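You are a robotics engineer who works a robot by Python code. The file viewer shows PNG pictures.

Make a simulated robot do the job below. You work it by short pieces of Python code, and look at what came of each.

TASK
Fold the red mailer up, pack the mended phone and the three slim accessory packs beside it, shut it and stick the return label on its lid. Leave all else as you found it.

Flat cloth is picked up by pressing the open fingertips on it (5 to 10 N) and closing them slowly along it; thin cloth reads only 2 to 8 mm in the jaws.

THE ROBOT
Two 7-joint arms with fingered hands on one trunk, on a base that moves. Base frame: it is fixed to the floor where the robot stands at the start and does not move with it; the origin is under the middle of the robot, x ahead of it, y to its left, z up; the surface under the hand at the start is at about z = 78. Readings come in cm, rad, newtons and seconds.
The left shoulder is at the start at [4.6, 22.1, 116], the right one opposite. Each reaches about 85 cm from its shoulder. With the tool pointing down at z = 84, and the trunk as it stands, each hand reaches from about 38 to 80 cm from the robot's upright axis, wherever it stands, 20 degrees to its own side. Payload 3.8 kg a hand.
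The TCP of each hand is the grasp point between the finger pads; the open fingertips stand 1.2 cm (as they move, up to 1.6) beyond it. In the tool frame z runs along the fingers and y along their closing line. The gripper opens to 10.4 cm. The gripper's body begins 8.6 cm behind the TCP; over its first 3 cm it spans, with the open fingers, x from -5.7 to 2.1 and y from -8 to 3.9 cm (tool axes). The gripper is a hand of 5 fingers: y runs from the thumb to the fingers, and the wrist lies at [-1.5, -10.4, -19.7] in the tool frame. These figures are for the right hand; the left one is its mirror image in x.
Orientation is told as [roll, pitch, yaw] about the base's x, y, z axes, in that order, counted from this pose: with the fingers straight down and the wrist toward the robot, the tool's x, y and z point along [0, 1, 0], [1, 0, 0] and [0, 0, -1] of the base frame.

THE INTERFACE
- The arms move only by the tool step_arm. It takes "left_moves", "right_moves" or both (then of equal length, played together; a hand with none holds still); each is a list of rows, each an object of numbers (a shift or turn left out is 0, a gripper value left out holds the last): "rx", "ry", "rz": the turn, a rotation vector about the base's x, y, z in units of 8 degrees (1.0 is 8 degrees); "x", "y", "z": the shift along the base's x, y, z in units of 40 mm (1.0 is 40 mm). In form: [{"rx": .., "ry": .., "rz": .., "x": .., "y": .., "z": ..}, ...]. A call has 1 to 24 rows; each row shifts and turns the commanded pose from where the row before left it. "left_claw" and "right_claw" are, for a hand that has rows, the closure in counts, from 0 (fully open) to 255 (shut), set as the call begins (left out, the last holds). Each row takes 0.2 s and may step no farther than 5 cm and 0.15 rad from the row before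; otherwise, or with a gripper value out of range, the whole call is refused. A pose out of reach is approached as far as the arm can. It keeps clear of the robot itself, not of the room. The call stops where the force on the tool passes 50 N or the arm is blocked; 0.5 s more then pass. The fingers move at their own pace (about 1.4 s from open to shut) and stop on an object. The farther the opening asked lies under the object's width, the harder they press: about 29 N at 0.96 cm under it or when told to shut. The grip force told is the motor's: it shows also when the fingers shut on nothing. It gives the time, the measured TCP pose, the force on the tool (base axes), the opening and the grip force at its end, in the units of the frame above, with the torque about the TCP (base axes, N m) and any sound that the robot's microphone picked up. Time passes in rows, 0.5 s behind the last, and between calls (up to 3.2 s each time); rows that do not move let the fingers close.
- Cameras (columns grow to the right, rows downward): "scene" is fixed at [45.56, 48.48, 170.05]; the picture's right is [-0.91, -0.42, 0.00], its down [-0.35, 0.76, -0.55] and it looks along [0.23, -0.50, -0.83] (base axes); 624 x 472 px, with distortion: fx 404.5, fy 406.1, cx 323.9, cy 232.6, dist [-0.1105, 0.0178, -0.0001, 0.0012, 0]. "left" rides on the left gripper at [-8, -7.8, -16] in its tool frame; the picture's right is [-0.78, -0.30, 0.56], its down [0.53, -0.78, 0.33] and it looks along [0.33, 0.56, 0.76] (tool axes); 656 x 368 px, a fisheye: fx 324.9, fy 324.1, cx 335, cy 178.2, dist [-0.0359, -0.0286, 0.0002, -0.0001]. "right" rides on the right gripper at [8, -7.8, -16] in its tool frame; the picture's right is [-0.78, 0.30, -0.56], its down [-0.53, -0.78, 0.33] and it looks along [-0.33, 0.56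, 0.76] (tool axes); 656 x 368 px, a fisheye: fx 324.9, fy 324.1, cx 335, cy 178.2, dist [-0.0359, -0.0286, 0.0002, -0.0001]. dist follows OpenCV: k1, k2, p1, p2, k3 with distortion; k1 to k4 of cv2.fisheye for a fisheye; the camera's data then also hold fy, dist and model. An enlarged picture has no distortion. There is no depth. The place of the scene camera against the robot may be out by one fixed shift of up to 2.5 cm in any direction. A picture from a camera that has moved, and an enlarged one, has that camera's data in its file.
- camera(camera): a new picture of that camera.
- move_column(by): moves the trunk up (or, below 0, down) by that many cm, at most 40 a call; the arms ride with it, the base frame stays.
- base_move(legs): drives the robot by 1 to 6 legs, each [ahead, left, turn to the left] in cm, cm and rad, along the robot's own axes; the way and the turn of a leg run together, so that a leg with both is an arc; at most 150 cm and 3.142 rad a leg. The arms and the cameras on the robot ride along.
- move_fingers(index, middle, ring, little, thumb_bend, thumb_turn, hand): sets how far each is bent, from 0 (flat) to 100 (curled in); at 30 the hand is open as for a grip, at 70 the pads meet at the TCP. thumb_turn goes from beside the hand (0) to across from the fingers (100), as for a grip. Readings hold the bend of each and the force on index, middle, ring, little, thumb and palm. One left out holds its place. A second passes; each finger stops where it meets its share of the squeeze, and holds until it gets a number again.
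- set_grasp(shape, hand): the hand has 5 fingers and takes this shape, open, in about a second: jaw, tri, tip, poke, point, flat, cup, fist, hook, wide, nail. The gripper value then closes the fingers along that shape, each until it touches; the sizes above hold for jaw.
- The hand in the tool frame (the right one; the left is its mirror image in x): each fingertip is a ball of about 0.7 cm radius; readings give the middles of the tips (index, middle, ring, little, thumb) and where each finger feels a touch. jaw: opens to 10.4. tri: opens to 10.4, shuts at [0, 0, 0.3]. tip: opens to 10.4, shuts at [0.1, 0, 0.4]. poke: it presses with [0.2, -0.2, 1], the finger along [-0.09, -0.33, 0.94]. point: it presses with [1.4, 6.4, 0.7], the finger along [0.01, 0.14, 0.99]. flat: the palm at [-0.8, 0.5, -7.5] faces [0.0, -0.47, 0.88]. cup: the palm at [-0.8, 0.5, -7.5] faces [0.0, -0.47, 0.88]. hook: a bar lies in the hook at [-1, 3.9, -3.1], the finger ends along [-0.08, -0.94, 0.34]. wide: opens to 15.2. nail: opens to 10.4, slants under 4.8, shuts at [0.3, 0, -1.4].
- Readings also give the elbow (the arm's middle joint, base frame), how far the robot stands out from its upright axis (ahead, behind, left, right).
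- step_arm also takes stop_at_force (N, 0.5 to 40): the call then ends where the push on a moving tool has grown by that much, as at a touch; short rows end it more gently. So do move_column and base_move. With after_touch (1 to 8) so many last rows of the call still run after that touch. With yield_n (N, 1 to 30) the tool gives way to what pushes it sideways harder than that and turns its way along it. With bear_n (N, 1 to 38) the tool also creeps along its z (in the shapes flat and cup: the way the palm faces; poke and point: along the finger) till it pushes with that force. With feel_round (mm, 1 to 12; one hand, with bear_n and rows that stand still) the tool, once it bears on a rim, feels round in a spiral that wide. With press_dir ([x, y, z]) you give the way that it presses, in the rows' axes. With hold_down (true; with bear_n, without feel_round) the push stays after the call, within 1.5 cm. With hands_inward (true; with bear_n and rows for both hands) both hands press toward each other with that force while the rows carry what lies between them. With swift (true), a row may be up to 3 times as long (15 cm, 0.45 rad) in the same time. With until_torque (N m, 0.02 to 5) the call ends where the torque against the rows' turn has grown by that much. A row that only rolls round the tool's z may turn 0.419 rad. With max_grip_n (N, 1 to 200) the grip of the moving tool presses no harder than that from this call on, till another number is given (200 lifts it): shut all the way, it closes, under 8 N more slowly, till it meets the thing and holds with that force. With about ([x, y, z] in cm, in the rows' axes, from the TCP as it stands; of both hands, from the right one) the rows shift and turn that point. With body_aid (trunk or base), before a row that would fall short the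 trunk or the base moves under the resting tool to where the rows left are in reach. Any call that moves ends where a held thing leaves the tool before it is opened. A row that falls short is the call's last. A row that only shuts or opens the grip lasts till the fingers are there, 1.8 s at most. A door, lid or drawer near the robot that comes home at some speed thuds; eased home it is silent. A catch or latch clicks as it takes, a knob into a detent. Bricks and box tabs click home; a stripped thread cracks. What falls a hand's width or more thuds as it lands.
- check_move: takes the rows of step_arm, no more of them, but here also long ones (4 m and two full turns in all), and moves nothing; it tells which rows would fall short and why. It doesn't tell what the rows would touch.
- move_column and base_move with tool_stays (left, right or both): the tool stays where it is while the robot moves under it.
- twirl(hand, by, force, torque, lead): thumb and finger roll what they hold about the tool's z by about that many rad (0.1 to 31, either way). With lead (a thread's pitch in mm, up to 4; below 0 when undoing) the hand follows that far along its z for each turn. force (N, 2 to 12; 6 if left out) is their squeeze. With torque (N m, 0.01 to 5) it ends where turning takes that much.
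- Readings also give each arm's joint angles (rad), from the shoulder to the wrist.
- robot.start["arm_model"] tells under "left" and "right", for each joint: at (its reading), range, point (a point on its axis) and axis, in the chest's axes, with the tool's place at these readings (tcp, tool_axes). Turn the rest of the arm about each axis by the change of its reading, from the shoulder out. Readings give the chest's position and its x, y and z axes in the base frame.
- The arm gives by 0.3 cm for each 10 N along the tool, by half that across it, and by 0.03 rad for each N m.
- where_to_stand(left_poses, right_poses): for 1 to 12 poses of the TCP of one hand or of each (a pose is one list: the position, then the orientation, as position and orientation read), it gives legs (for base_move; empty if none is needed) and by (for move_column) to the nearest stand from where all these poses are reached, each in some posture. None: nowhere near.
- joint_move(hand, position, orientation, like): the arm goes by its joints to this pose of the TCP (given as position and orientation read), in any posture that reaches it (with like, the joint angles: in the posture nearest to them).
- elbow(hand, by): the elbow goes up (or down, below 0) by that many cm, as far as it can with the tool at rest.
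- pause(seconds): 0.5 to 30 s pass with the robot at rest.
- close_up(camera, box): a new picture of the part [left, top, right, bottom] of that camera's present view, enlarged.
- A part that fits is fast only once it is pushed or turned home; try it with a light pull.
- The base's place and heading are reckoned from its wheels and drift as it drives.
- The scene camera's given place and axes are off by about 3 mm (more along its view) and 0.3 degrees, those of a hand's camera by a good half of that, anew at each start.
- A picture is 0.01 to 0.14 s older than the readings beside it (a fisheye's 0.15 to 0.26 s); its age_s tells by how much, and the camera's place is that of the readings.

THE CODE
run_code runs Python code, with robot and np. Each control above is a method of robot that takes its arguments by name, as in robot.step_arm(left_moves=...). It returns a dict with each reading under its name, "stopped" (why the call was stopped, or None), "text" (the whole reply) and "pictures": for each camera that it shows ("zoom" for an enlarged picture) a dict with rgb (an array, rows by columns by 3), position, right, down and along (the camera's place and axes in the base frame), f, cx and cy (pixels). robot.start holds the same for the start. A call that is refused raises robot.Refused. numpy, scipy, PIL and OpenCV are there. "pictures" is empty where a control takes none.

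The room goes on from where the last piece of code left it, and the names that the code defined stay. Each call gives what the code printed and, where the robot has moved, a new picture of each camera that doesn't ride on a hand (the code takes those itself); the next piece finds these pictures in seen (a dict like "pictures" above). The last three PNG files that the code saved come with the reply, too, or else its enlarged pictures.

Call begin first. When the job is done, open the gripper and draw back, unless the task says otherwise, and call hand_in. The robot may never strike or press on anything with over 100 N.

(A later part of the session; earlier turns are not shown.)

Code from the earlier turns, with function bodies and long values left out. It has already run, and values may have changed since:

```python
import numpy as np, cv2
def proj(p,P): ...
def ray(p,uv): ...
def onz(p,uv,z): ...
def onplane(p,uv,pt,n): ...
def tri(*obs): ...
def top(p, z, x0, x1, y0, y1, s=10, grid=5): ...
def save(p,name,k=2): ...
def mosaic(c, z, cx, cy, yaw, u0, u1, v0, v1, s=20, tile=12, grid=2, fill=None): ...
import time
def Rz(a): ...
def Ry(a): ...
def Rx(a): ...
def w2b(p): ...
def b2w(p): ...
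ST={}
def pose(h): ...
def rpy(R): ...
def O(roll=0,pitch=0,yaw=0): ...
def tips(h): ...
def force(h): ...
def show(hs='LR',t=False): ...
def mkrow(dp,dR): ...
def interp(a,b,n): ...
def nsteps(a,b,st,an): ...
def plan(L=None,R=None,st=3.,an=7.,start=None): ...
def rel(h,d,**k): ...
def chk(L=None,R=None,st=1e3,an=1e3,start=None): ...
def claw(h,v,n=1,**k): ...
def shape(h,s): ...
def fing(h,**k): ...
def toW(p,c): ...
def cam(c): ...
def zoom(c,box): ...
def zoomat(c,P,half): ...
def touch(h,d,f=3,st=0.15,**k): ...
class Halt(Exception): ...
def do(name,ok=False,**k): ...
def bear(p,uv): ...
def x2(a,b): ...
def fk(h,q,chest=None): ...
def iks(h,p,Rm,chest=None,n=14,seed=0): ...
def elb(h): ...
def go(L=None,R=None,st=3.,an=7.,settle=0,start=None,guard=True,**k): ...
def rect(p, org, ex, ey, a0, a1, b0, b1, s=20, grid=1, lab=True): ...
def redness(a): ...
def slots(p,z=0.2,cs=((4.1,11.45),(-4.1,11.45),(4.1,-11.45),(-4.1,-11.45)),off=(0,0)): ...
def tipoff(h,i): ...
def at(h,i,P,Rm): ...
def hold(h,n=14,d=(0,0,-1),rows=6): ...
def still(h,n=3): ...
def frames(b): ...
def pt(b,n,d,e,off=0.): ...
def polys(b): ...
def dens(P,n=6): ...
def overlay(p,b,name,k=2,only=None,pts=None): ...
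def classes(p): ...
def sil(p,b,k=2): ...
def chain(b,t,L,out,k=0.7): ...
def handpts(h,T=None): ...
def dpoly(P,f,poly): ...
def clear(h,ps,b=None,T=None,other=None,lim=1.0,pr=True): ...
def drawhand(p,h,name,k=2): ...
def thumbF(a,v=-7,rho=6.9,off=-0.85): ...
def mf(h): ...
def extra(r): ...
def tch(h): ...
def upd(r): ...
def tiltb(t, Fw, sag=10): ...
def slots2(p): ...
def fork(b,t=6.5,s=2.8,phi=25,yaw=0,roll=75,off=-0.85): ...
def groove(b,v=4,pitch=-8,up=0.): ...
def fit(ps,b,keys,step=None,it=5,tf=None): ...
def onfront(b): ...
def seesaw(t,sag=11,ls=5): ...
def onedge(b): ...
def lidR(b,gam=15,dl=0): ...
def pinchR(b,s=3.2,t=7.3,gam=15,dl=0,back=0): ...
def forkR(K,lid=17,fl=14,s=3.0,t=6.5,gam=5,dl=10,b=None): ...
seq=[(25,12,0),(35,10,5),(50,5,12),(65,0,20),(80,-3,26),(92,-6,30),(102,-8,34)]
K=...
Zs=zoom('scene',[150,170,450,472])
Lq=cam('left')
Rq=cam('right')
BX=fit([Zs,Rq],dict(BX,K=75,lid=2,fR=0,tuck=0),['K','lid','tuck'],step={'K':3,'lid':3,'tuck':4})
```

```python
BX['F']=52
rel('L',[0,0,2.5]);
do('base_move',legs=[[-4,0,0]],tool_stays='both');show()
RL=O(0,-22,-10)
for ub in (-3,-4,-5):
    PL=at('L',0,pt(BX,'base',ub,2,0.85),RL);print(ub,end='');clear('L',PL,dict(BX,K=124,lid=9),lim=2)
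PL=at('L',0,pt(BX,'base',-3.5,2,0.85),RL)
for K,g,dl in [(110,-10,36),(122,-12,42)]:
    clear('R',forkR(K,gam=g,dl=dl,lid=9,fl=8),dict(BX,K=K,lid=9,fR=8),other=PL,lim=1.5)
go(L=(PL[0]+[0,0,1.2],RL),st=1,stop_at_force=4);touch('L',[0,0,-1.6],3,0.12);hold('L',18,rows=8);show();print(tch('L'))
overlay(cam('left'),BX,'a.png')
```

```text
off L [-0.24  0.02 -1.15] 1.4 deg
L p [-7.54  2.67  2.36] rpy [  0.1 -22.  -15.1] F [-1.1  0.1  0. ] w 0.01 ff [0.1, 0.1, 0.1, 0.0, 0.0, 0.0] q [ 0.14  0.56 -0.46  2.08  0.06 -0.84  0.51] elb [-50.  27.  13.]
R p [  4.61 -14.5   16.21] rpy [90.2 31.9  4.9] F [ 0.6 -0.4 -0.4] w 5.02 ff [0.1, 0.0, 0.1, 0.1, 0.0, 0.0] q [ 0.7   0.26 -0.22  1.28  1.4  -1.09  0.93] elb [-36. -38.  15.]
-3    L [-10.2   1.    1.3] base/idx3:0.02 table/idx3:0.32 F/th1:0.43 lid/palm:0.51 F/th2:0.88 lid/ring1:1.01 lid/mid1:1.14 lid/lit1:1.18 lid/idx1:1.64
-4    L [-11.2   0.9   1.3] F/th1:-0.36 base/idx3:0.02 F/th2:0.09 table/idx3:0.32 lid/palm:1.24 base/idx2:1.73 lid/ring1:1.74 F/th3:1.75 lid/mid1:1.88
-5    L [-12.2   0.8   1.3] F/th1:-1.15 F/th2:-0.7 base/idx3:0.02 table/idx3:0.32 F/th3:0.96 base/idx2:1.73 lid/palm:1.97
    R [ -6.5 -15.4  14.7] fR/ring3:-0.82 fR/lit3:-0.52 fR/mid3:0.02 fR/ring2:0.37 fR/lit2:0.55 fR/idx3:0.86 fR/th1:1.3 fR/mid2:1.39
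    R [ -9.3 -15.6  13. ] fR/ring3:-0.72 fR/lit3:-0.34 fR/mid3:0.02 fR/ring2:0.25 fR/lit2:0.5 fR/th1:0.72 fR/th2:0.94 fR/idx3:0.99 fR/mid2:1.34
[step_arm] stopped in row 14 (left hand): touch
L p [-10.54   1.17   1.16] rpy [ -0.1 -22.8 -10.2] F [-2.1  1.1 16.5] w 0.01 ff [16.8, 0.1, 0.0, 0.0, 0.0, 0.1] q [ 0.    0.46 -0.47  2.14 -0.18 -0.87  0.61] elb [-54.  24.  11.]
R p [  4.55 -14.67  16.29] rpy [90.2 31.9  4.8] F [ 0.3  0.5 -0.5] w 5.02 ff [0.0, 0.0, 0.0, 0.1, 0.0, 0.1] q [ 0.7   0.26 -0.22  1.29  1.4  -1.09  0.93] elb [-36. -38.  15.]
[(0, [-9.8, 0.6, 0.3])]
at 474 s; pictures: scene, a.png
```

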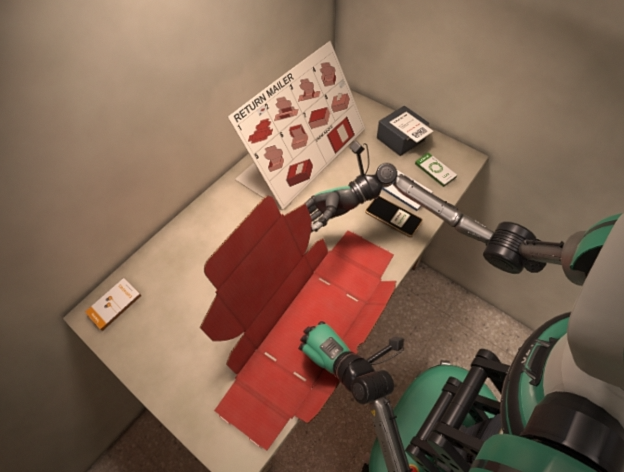

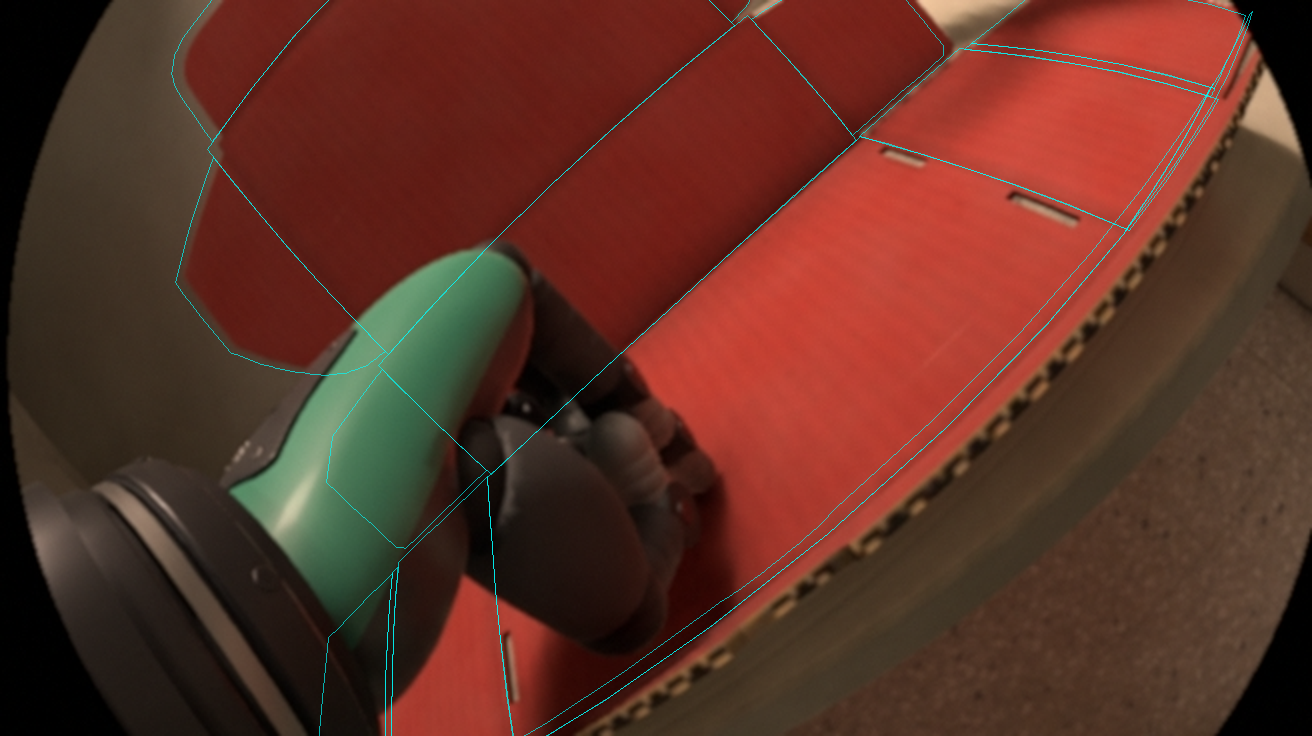

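```python
def bendK(Kmax):
    go(R=[forkR(K,gam=g,dl=dl,lid=15,fl=10) for K,g,dl in [(80,-3,26),(92,-6,30),(102,-8,34),(110,-10,36),(Kmax,-11,38)]],st=0.8,an=4,settle=4,stop_at_force=8)
    print(mf('R'),ST['right_finger forces'],mf('L'),ST['left_finger forces'])
    save(cam('right'),'b.png')
    go(R=[forkR(K,gam=g,dl=dl,lid=8,fl=3) for K,g,dl in [(110,-10,36),(100,-8,32),(88,-5,28),(74,-3,24)]],st=0.8,an=4,settle=4,stop_at_force=8);print(ST['right_finger forces'])
bendK(118)
Zs=zoom('scene',[150,170,450,472]);Lq=cam('left');Rq=cam('right')
BX=fit([Zs,Rq],dict(BX,K=90,lid=2,fR=0,tuck=0),['u','v','yaw','K','lid','tuck'],step={'K':3,'lid':3,'tuck':4})
overlay(Zs,BX,'a.png',1.7);overlay(Rq,BX,'c.png')
```

```text
[1.05 0.08 0.84] [0.1, 0.1, 1.4, 0.1, 0.0, 0.0] [-1.34 -5.11 18.02] [17.9, 0.1, 0.0, 0.0, 0.0, 0.0]
[0.0, 0.0, 0.0, 0.0, 0.0, 0.0]
fit 74.1 {'u': -8.38, 'v': -1.32, 'yaw': 2.75, 'K': 84.56, 'lid': 2.19, 'tuck': 2.25}
at 489 s; pictures: scene, b.png, a.png, c.png
```

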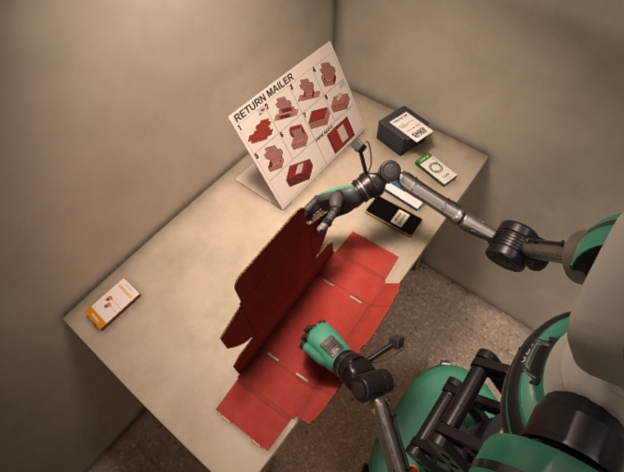

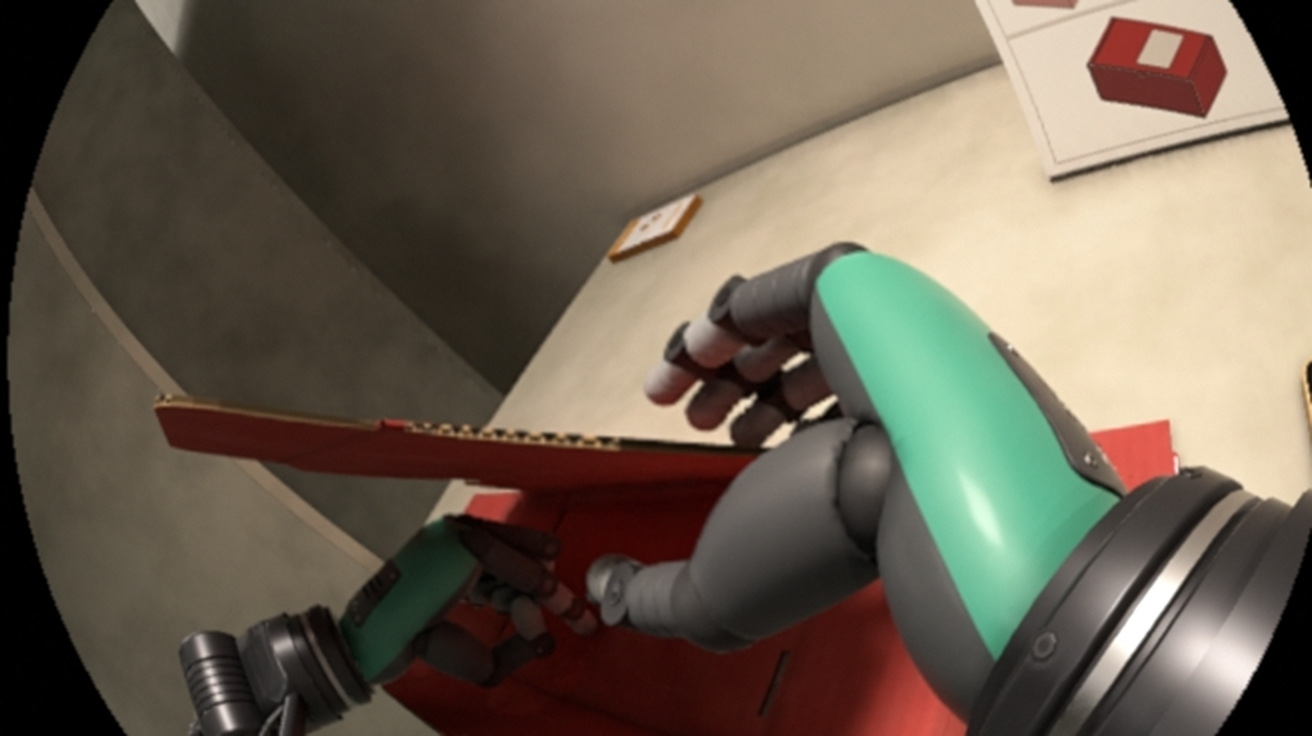

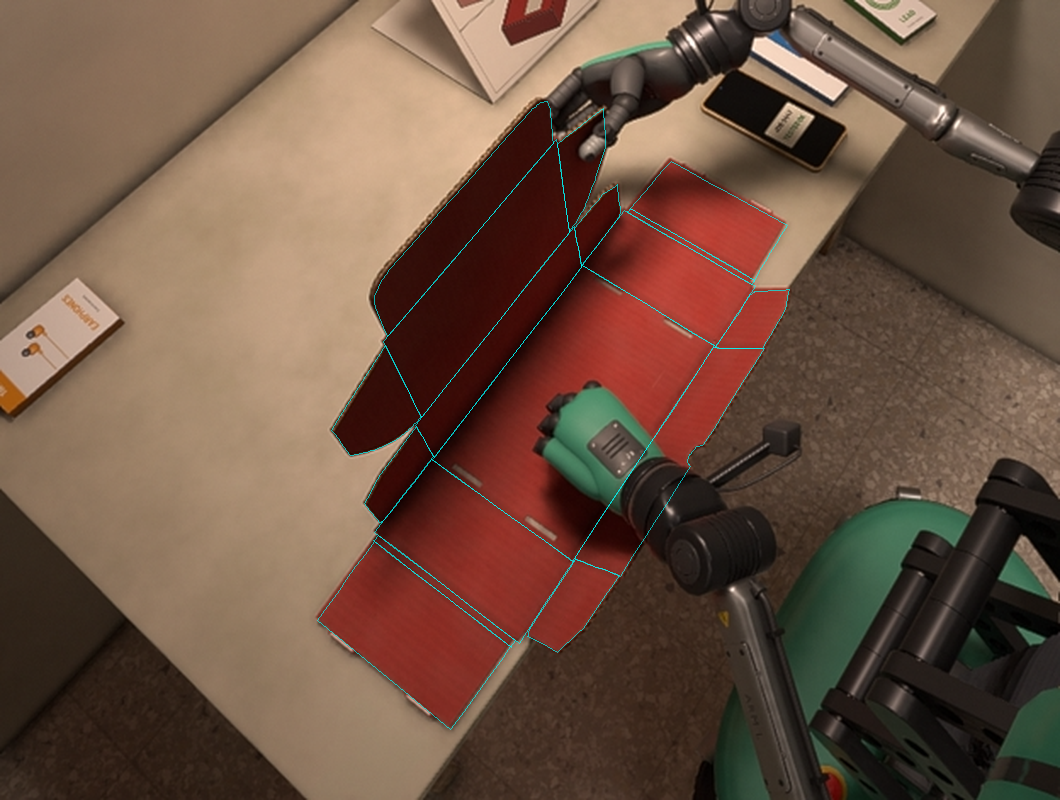

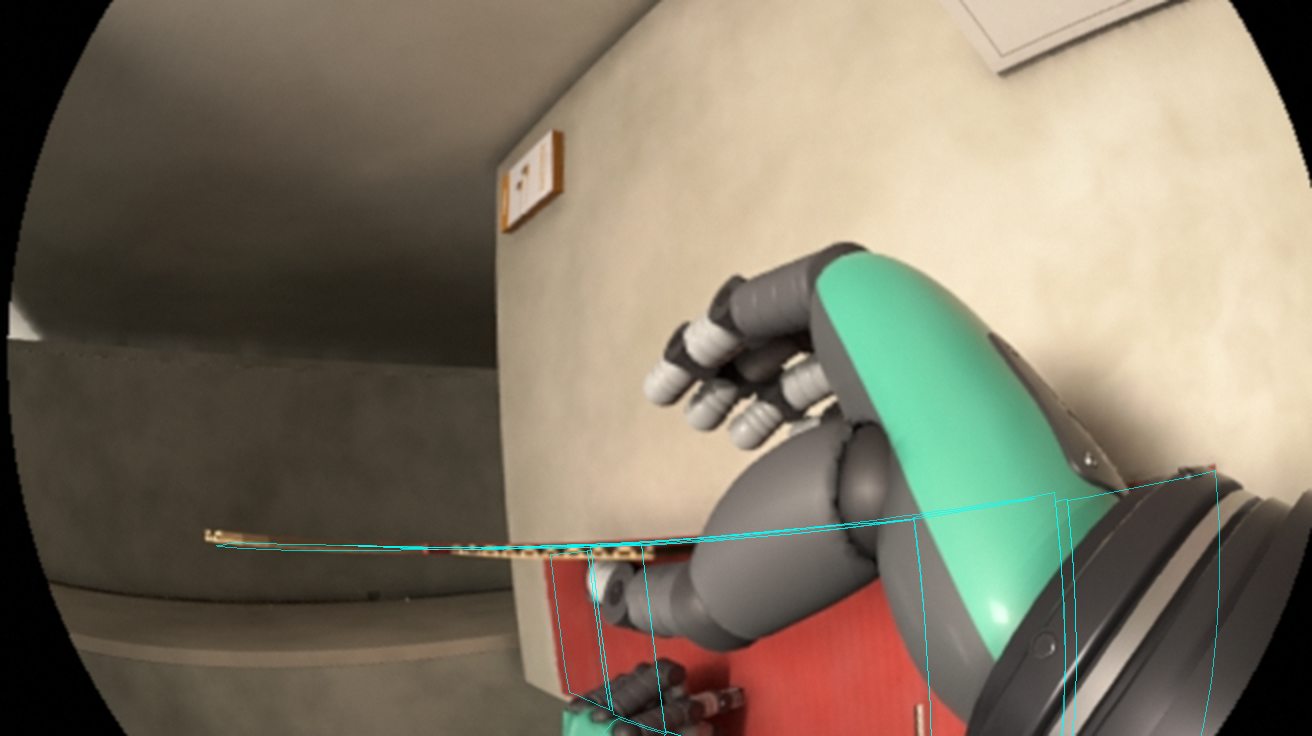

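```python
show('L',True)
def bendK(Kmax):
    go(R=[forkR(K,gam=g,dl=dl,lid=15,fl=10) for K,g,dl in [(88,-5,28),(102,-8,34),(110,-10,36),(Kmax,-11,38)]],st=1.2,an=5,settle=2,stop_at_force=8)
    print(mf('R'),ST['right_finger forces'],mf('L'),ST['left_finger forces'])
    go(R=[forkR(K,gam=g,dl=dl,lid=8,fl=3) for K,g,dl in [(110,-10,36),(100,-8,32),(88,-5,28),(80,-3,24)]],st=1.2,an=5,settle=4,stop_at_force=8);print(ST['right_finger forces'])
bendK(120)
Zs=zoom('scene',[150,170,450,472]);Lq=cam('left');Rq=cam('right')
BX=fit([Zs,Rq],dict(BX,K=90,lid=2,fR=0,tuck=0),['u','v','yaw','K','lid','tuck'],step={'K':3,'lid':3,'tuck':4})
overlay(Zs,BX,'a.png',1.7);overlay(Rq,BX,'c.png');show('L',True)
```

```text
L p [-10.56   0.69   1.18] rpy [ -0.6 -22.9 -10.1] F [-0.8 -4.6 17.7] w 0.01 ff [18.1, 0.1, 0.1, 0.0, 0.1, 0.0] q [ 0.01  0.45 -0.48  2.14 -0.18 -0.87  0.61] elb [-54.  24.  11.]
  bend [74.0, 93.0, 95.0, 96.0, 100.0, 100.0] tips [[-11.37, 0.43, 0.95], [-12.56, 2.01, 5.37], [-12.89, 3.71, 6.04], [-13.07, 4.89, 6.41], [-12.48, 0.49, 4.85]]
[ 1.5  -0.47  0.65] [0.0, 0.0, 0.1, 1.6, 0.0, 0.1] [-1.62 -4.47 18.25] [18.3, 0.1, 0.0, 0.1, 0.0, 0.0]
[0.0, 0.0, 0.0, 0.0, 0.0, 0.0]
fit 112.7 {'u': -9.38, 'v': -1.45, 'yaw': 3.88, 'K': 91.5, 'lid': 5.0, 'tuck': 6.75}
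L p [-10.58   0.72   1.16] rpy [ -0.6 -22.8 -10. ] F [-0.4 -5.8 18.2] w 0.01 ff [17.5, 0.1, 0.0, 0.1, 0.0, 0.0] q [ 0.01  0.45 -0.48  2.14 -0.18 -0.87  0.61] elb [-54.  24.  11.]
  bend [74.0, 93.0, 95.0, 96.0, 100.0, 100.0] tips [[-11.39, 0.46, 0.94], [-12.57, 2.03, 5.35], [-12.9, 3.74, 6.02], [-13.08, 4.91, 6.39], [-12.49, 0.51, 4.83]]
at 503 s; pictures: scene, a.png, c.png
```

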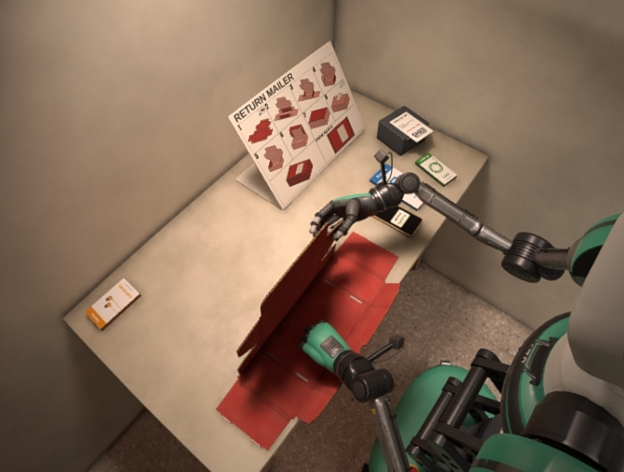

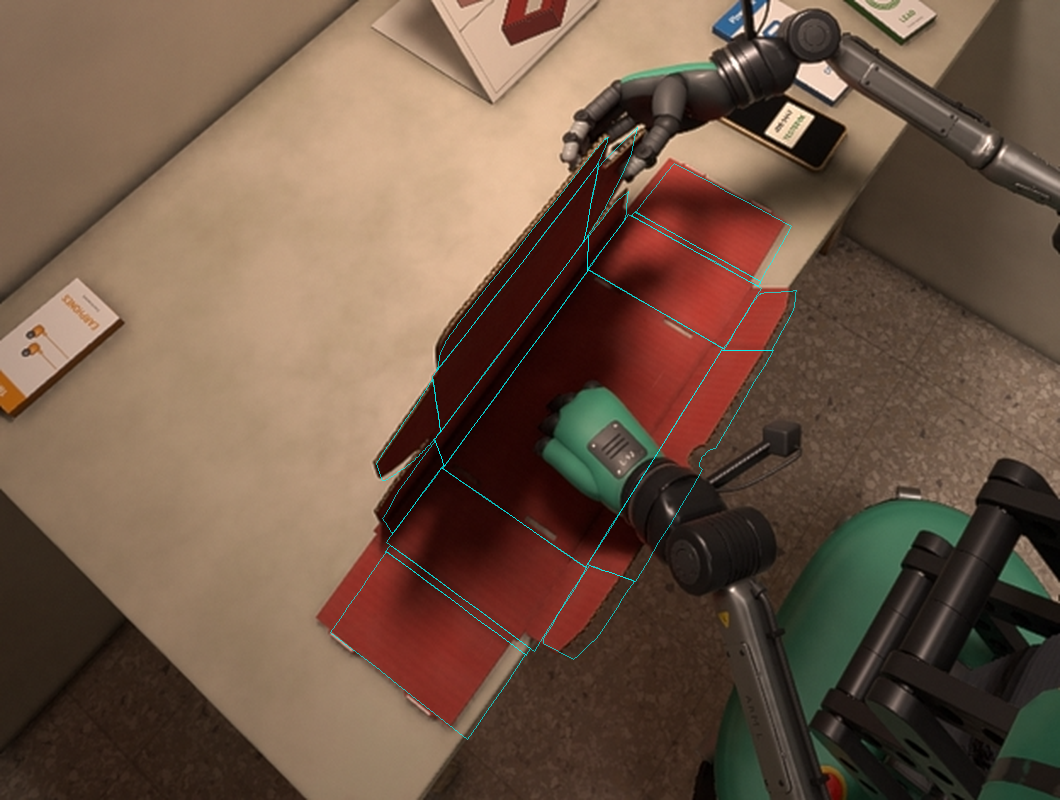

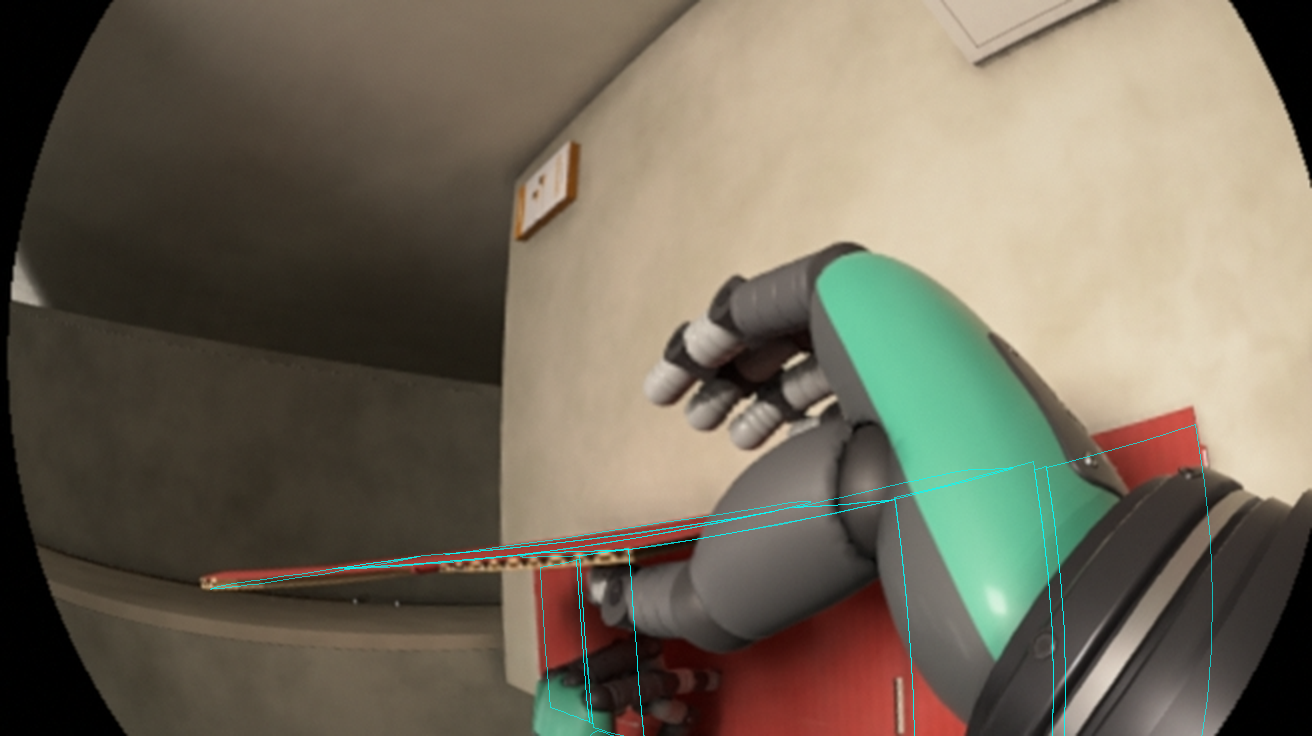

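```python
def fit(ps,b,keys,step=None,tf=None,prior=None,blurs=(6,2.5,1.0),verbose=True):
    C=[classes(p) for p in ps];b=dict(b);tf=tf or (lambda x:x)
    S=np.array([(0.15 if k in ('u','v','z') else 0.5 if k in('yaw','tilt','rollb') else 1.2) for k in keys])
    Wt=[np.linalg.norm(p['position']-[b['u'],b['v'],4])/p['f'] for p in ps]
    x0=np.array([b[k] for k in keys],float);x=x0.copy()
    pw=np.array([(prior or {}).get(k,0.01) for k in keys])
    def res(x,bl):
        bb=tf(dict(b,**dict(zip(keys,x))));out=[]
        for p,(red,bg),w in zip(ps,C,Wt):
            m=sil(p,bb,2);e=((m-1)*red+m*bg).astype(np.float32)
            e=cv2.GaussianBlur(e,(0,0),bl);k=max(1,int(bl));out.append(e[::k,::k].ravel()*k*w)
        return np.concatenate(out+[(x-x0)*pw])
    for bl in blurs:
        lam=1e-3;r=res(x,bl)
        for it in range(6):
            J=np.stack([(res(x+np.eye(len(x))[i]*S[i],bl)-res(x-np.eye(len(x))[i]*S[i],bl))/2 for i in range(len(x))],1)
            A=J.T@J;g=J.T@r;ok=False
            for tr in range(5):
                d=-np.linalg.solve(A+lam*np.diag(np.diag(A))+1e-5*np.eye(len(x)),g);d=np.clip(d,-10,10)
                r2=res(x+d*S,bl)
                if r2@r2<r@r: x=x+d*S;r=r2;lam/=3;ok=True;break
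                lam=lam*8+0.02
            if not ok or abs(d).max()<0.15: break
    b.update({k:float(v) for k,v in zip(keys,x)})
    if verbose: print('fit',round(float(r@r),1),{k:round(b[k],2) for k in keys})
    return tf(b)
t=time.time()
BX=fit([Zs,Rq,Lq],dict(BX,u=-8.4,v=-1.3,yaw=2.8,K=97,lid=3,tuck=2,F=47),['u','v','yaw','K','lid','tuck','fR']);print(time.time()-t)
overlay(Zs,BX,'a.png',1.7);overlay(Lq,BX,'b.png');overlay(Rq,BX,'c.png')
```

```text
fit 49.6 {'u': -8.03, 'v': -1.3, 'yaw': 2.85, 'K': 99.76, 'lid': -1.02, 'tuck': 0.34, 'fR': -1.48}
5.977737903594971
at 503 s; pictures: a.png, b.png, c.png
```

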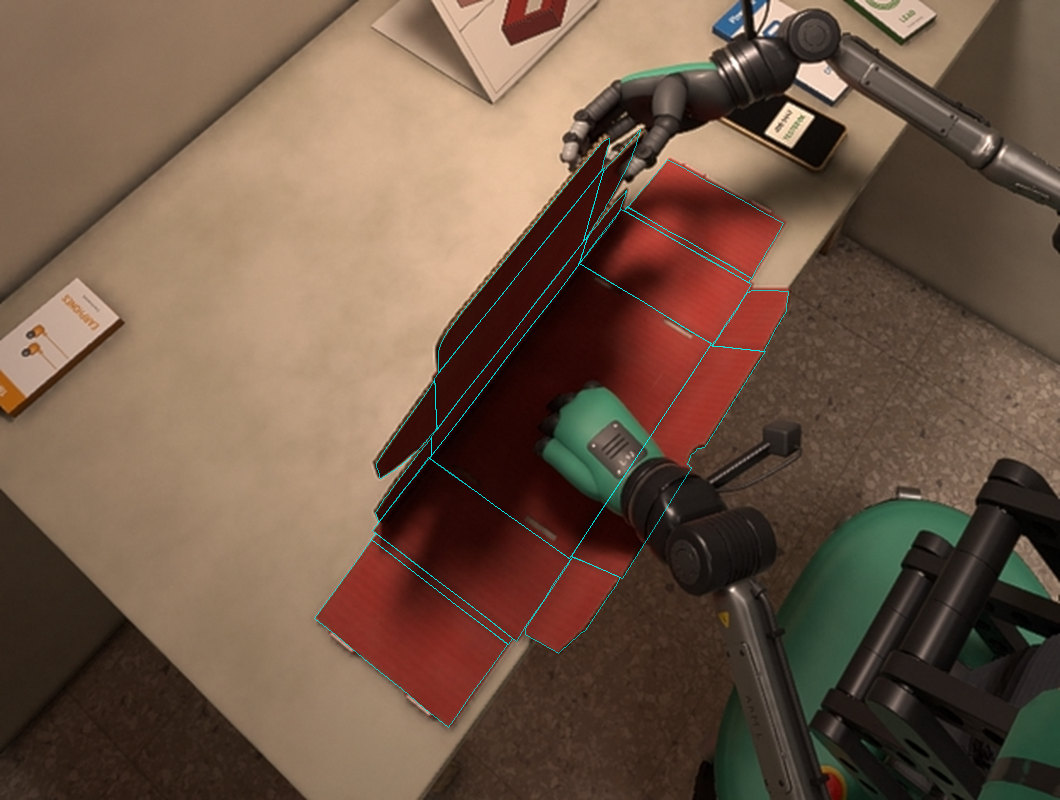

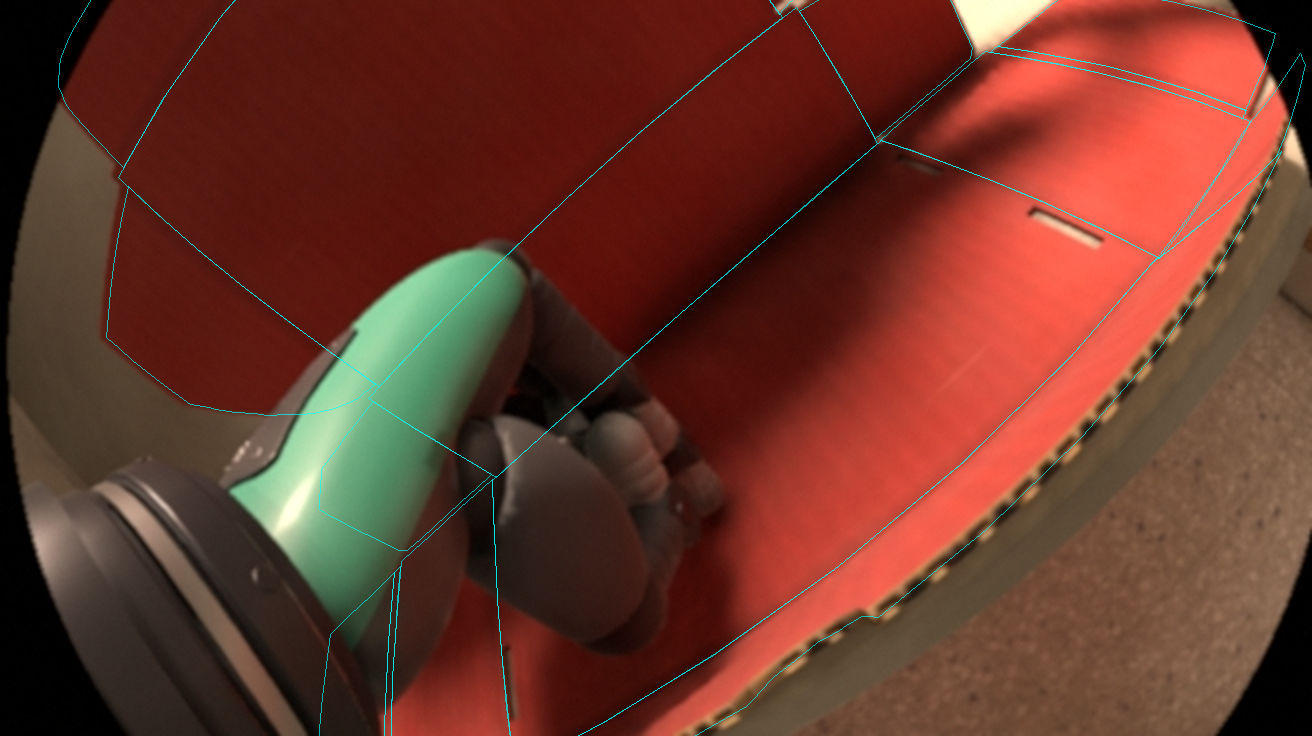

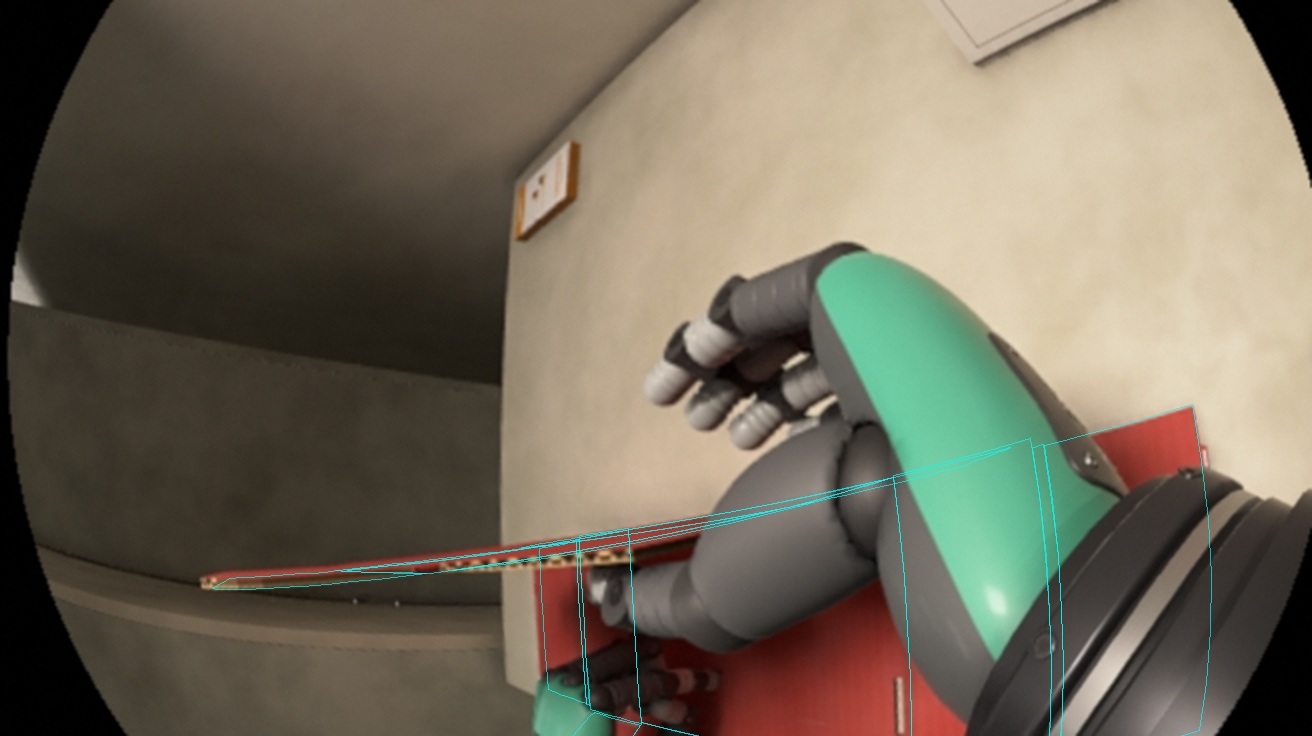

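```python
R1=pose('R')[1]
def thumbK(K): return at('R',4,pt(dict(BX,K=K,lid=-3,fR=-3),'fR',2.2,7.5,0.85),R1)
for K in (86,78):
    go(R=thumbK(K),st=0.6,settle=3,stop_at_force=6);print(K,mf('R'),ST['right_finger forces'])
    go(R=thumbK(102),st=0.6,settle=4,stop_at_force=6);print(ST['right_finger forces'])
    Zs=zoom('scene',[150,170,450,472]);Lq=cam('left');Rq=cam('right')
    BX=fit([Zs,Rq,Lq],dict(BX,lid=0,tuck=0,fR=0),['u','v','yaw','K'],blurs=(4,1.5))
    if BX['K']<94: break
overlay(Zs,BX,'a.png',1.7);overlay(Rq,BX,'c.png')
```

```text
86 [-0.1  -0.09 -0.15] [0.0, 0.1, 0.1, 0.0, 0.4, 0.0]
[0.1, 0.0, 0.0, 0.0, 0.1, 0.1]
fit 39.5 {'u': -8.14, 'v': -1.37, 'yaw': 2.92, 'K': 85.91}
at 509 s; pictures: scene, a.png, c.png
```

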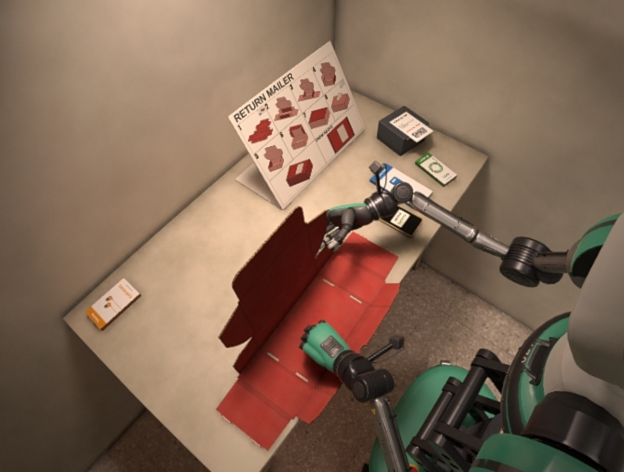

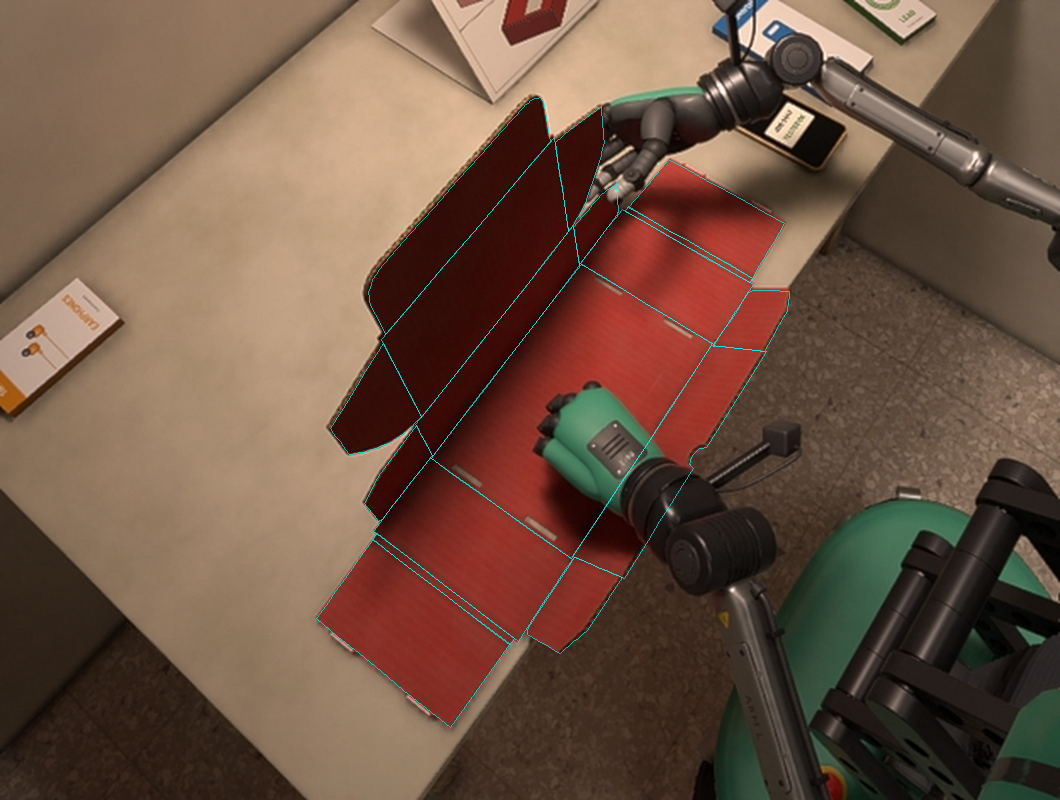

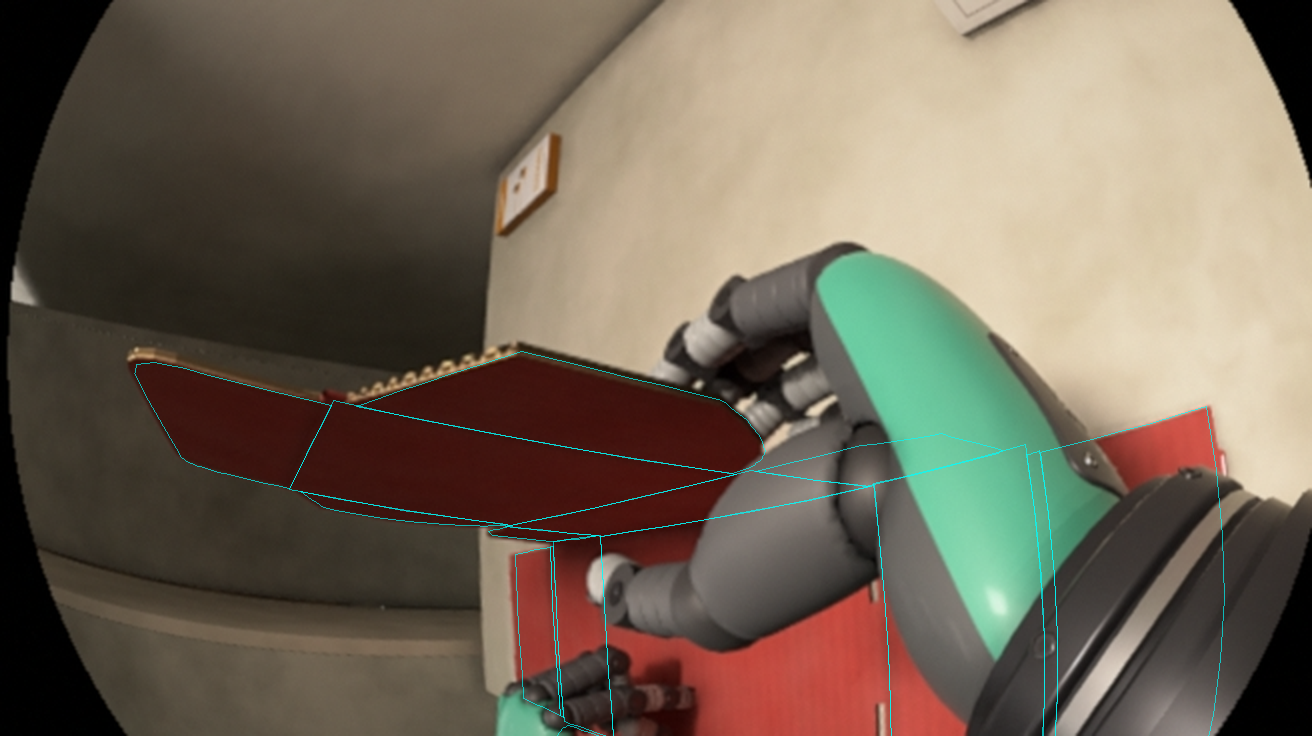

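```python
go(R=thumbK(79),st=0.6,settle=3,stop_at_force=6);print(mf('R'),ST['right_finger forces'])
go(R=thumbK(88),st=0.6,stop_at_force=6)
rel('R',[0,-9,0]);go(R=[([-6,-27,20],O(45,0,10)),([-14,-20,17],O(0,0,20))])
shape('R','nail');claw('R',150);fing('R',index=50);still('R',3);show('R',True)
rel('L',[0.3,0,3]);shape('L','poke')
Zs=zoom('scene',[150,170,450,472]);Lq=cam('left');Rq=cam('right')
BX=fit([Zs,Rq,Lq],dict(BX,K=78),['u','v','yaw','K'],blurs=(4,1.5))
RL=O(0,0,-25);RR=O(0,-10,22)
PL=at('L',0,pt(BX,'base',3.6,6.5,0.85),RL)
for a in (40,70,100,118,130):
    print(a,end='');clear('R',thumbF(a,v=-6),dict(BX,F=a),other=PL);clear('L',PL,dict(BX,F=a))
overlay(Zs,BX,'a.png',1.7)
```

```text
[-0.19 -0.19 -0.03] [0.1, 0.0, 0.1, 0.1, 0.3, 0.0]
R p [-14.09 -20.06  17.1 ] rpy [-0.1 -0.3 20.1] F [0.  1.3 0.6] w 3.22 ff [0.1, 0.0, 0.0, 0.0, 0.0, 0.1] q [ 0.75  0.72 -0.63  2.3   0.71 -1.62  0.64] elb [-38. -50.  21.]
  bend [70.0, 93.0, 95.0, 96.0, 41.0, 100.0] tips [[-12.68, -18.89, 17.73], [-14.15, -21.07, 21.89], [-13.89, -22.64, 22.59], [-13.75, -23.76, 23.28], [-16.9, -20.82, 18.63]]
  off L [-0.03  0.3  -1.2 ] 1.1 deg
fit 50.7 {'u': -8.13, 'v': -1.3, 'yaw': 3.08, 'K': 83.73}
40    R [-18.4  -7.1   2.9] F/th3:0 F/th2:0.85
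    L [-4.8  5.5  1.2] lid/palm:-0.25 K/lit1:-0.01 base/idx3:0.02 K/lit2:0.06 K/ring1:0.07 K/ring2:0.14 lid/lit1:0.14 lid/ring1:0.19 K/mid1:0.23
70    R [-15.8  -6.9   5.3] F/th3:0
    L [-4.8  5.5  1.2] lid/palm:-0.25 K/lit1:-0.01 base/idx3:0.02 K/lit2:0.06 K/ring1:0.07 K/ring2:0.14 lid/lit1:0.14 lid/ring1:0.19 K/mid1:0.23
100    R [-12.2  -6.7   6. ] F/th3:-0
    L [-4.8  5.5  1.2] lid/palm:-0.25 K/lit1:-0.01 base/idx3:0.02 K/lit2:0.06 K/ring1:0.07 K/ring2:0.14 lid/lit1:0.14 lid/ring1:0.19 K/mid1:0.23
118    R [-10.1  -6.6   5.6] F/th3:-0
    L [-4.8  5.5  1.2] lid/palm:-0.25 K/lit1:-0.01 base/idx3:0.02 K/lit2:0.06 K/ring1:0.07 K/ring2:0.14 lid/lit1:0.14 lid/ring1:0.19 K/mid1:0.23
130    R [-8.8 -6.6  4.9] F/th3:-0
    L [-4.8  5.5  1.2] lid/palm:-0.25 K/lit1:-0.01 base/idx3:0.02 K/lit2:0.06 K/ring1:0.07 K/ring2:0.14 lid/lit1:0.14 lid/ring1:0.19 K/mid1:0.23
at 525 s; pictures: scene, a.png
```

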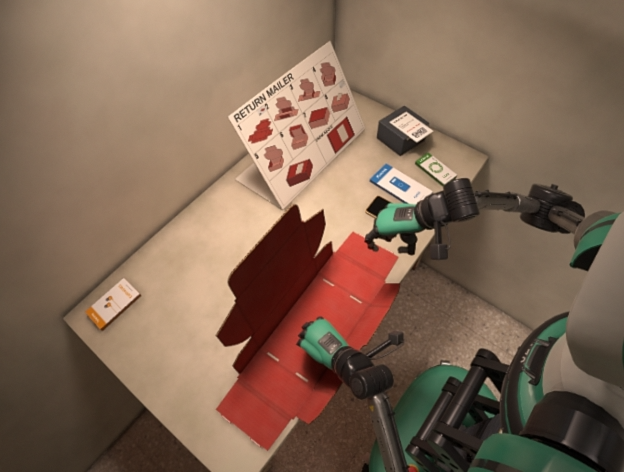

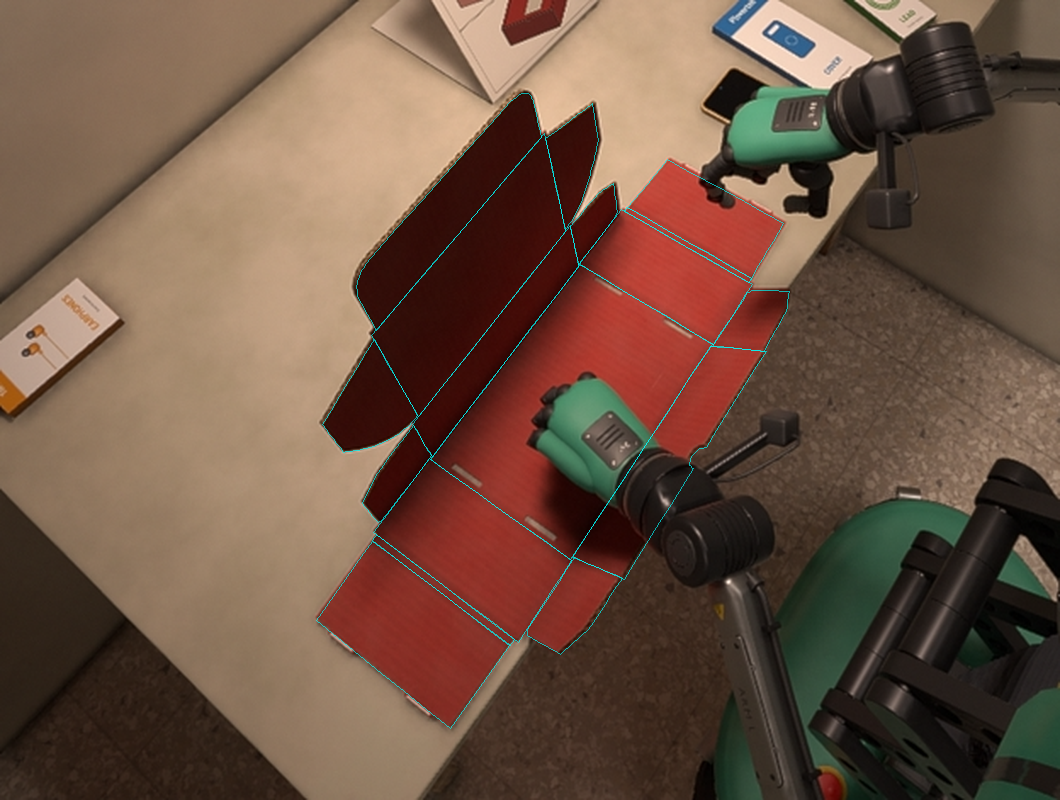

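```python
RL=O(0,0,-22)
PL=at('L',0,pt(BX,'base',3.0,6.5,0.85),RL)
go(L=[(PL[0]+[-2,0,3],RL),(PL[0]+[0,0,0.9],RL)],st=1,stop_at_force=4);touch('L',[0,0,-1.6],3,0.12);hold('L',20,rows=8);show('L');print(tch('L'))
way=[thumbF(45,v=-6,rho=13,off=1.0),thumbF(45,v=-6,rho=10,off=-1.3),thumbF(45,v=-6,rho=6.7,off=-1.3)]
for w in way: clear('R',w,BX,other=PL)
print(chk(R=way)[:200])
go(R=way[0]);go(R=way[1:],st=0.8,stop_at_force=4);print(tch('R'))
def bendF(amax,a0=50):
    go(R=[thumbF(a,v=-6,rho=6.7) for a in np.linspace(a0,amax,7)],st=0.5,settle=3,stop_at_force=10);print(mf('R'),tch('R'),mf('L'),tch('L'))
    save(cam('right'),'b.png')
    go(R=[thumbF(a,v=-6,rho=6.7) for a in np.linspace(amax,80,5)],st=0.6,settle=3,stop_at_force=10);print(tch('R'))
bendF(126)
Zs=zoom('scene',[170,190,430,452]);Lq=cam('left');Rq=cam('right')
BX=fit([Zs,Rq,Lq],dict(BX,F=92),['u','v','yaw','K'],blurs=(4,1.5))
overlay(Zs,BX,'a.png',1.7);overlay(Rq,BX,'c.png')
```

```text
[step_arm] stopped in row 10 (left hand): touch
  off L [ 0.   -0.01  0.85] 0.1 deg
L p [-5.21  5.33  1.31] rpy [ -0.2  -1.2 -21.8] F [ 0.   1.7 21.4] w 0.01 ff [21.0, 0.2, 0.1, 0.0, 0.0, 0.0] q [ 0.44  0.53 -0.46  1.83  0.52 -1.19  0.18] elb [-43.  26.  14.]
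[(0, [-5.3, 4.8, 0.3])]
    R [-21.1  -7.2   9. ] 
    R [-20.6  -7.2   5.2] 
    R [-18.3  -7.1   2.9] F/th3:0.68
every row is in reach | right fingertips at the last pose, as now bent (base frame): [[54.4, 15.9, 81.2], [50.2, 13.7, 85.6], [50.0, 12.0, 86.3], [49.9, 10.9, 86.8], [48.1, 14.4, 82.0]]
[]
[-4.61 -0.41  0.97] [(4, [-11.8, -7.7, 5.1])] [ 7.46 -1.01 18.51] [(0, [-5.5, 4.9, 0.3])]
[]
fit 11.7 {'u': -8.39, 'v': -1.34, 'yaw': 2.87, 'K': 83.34}
at 550 s; pictures: scene, b.png, a.png, c.png
```

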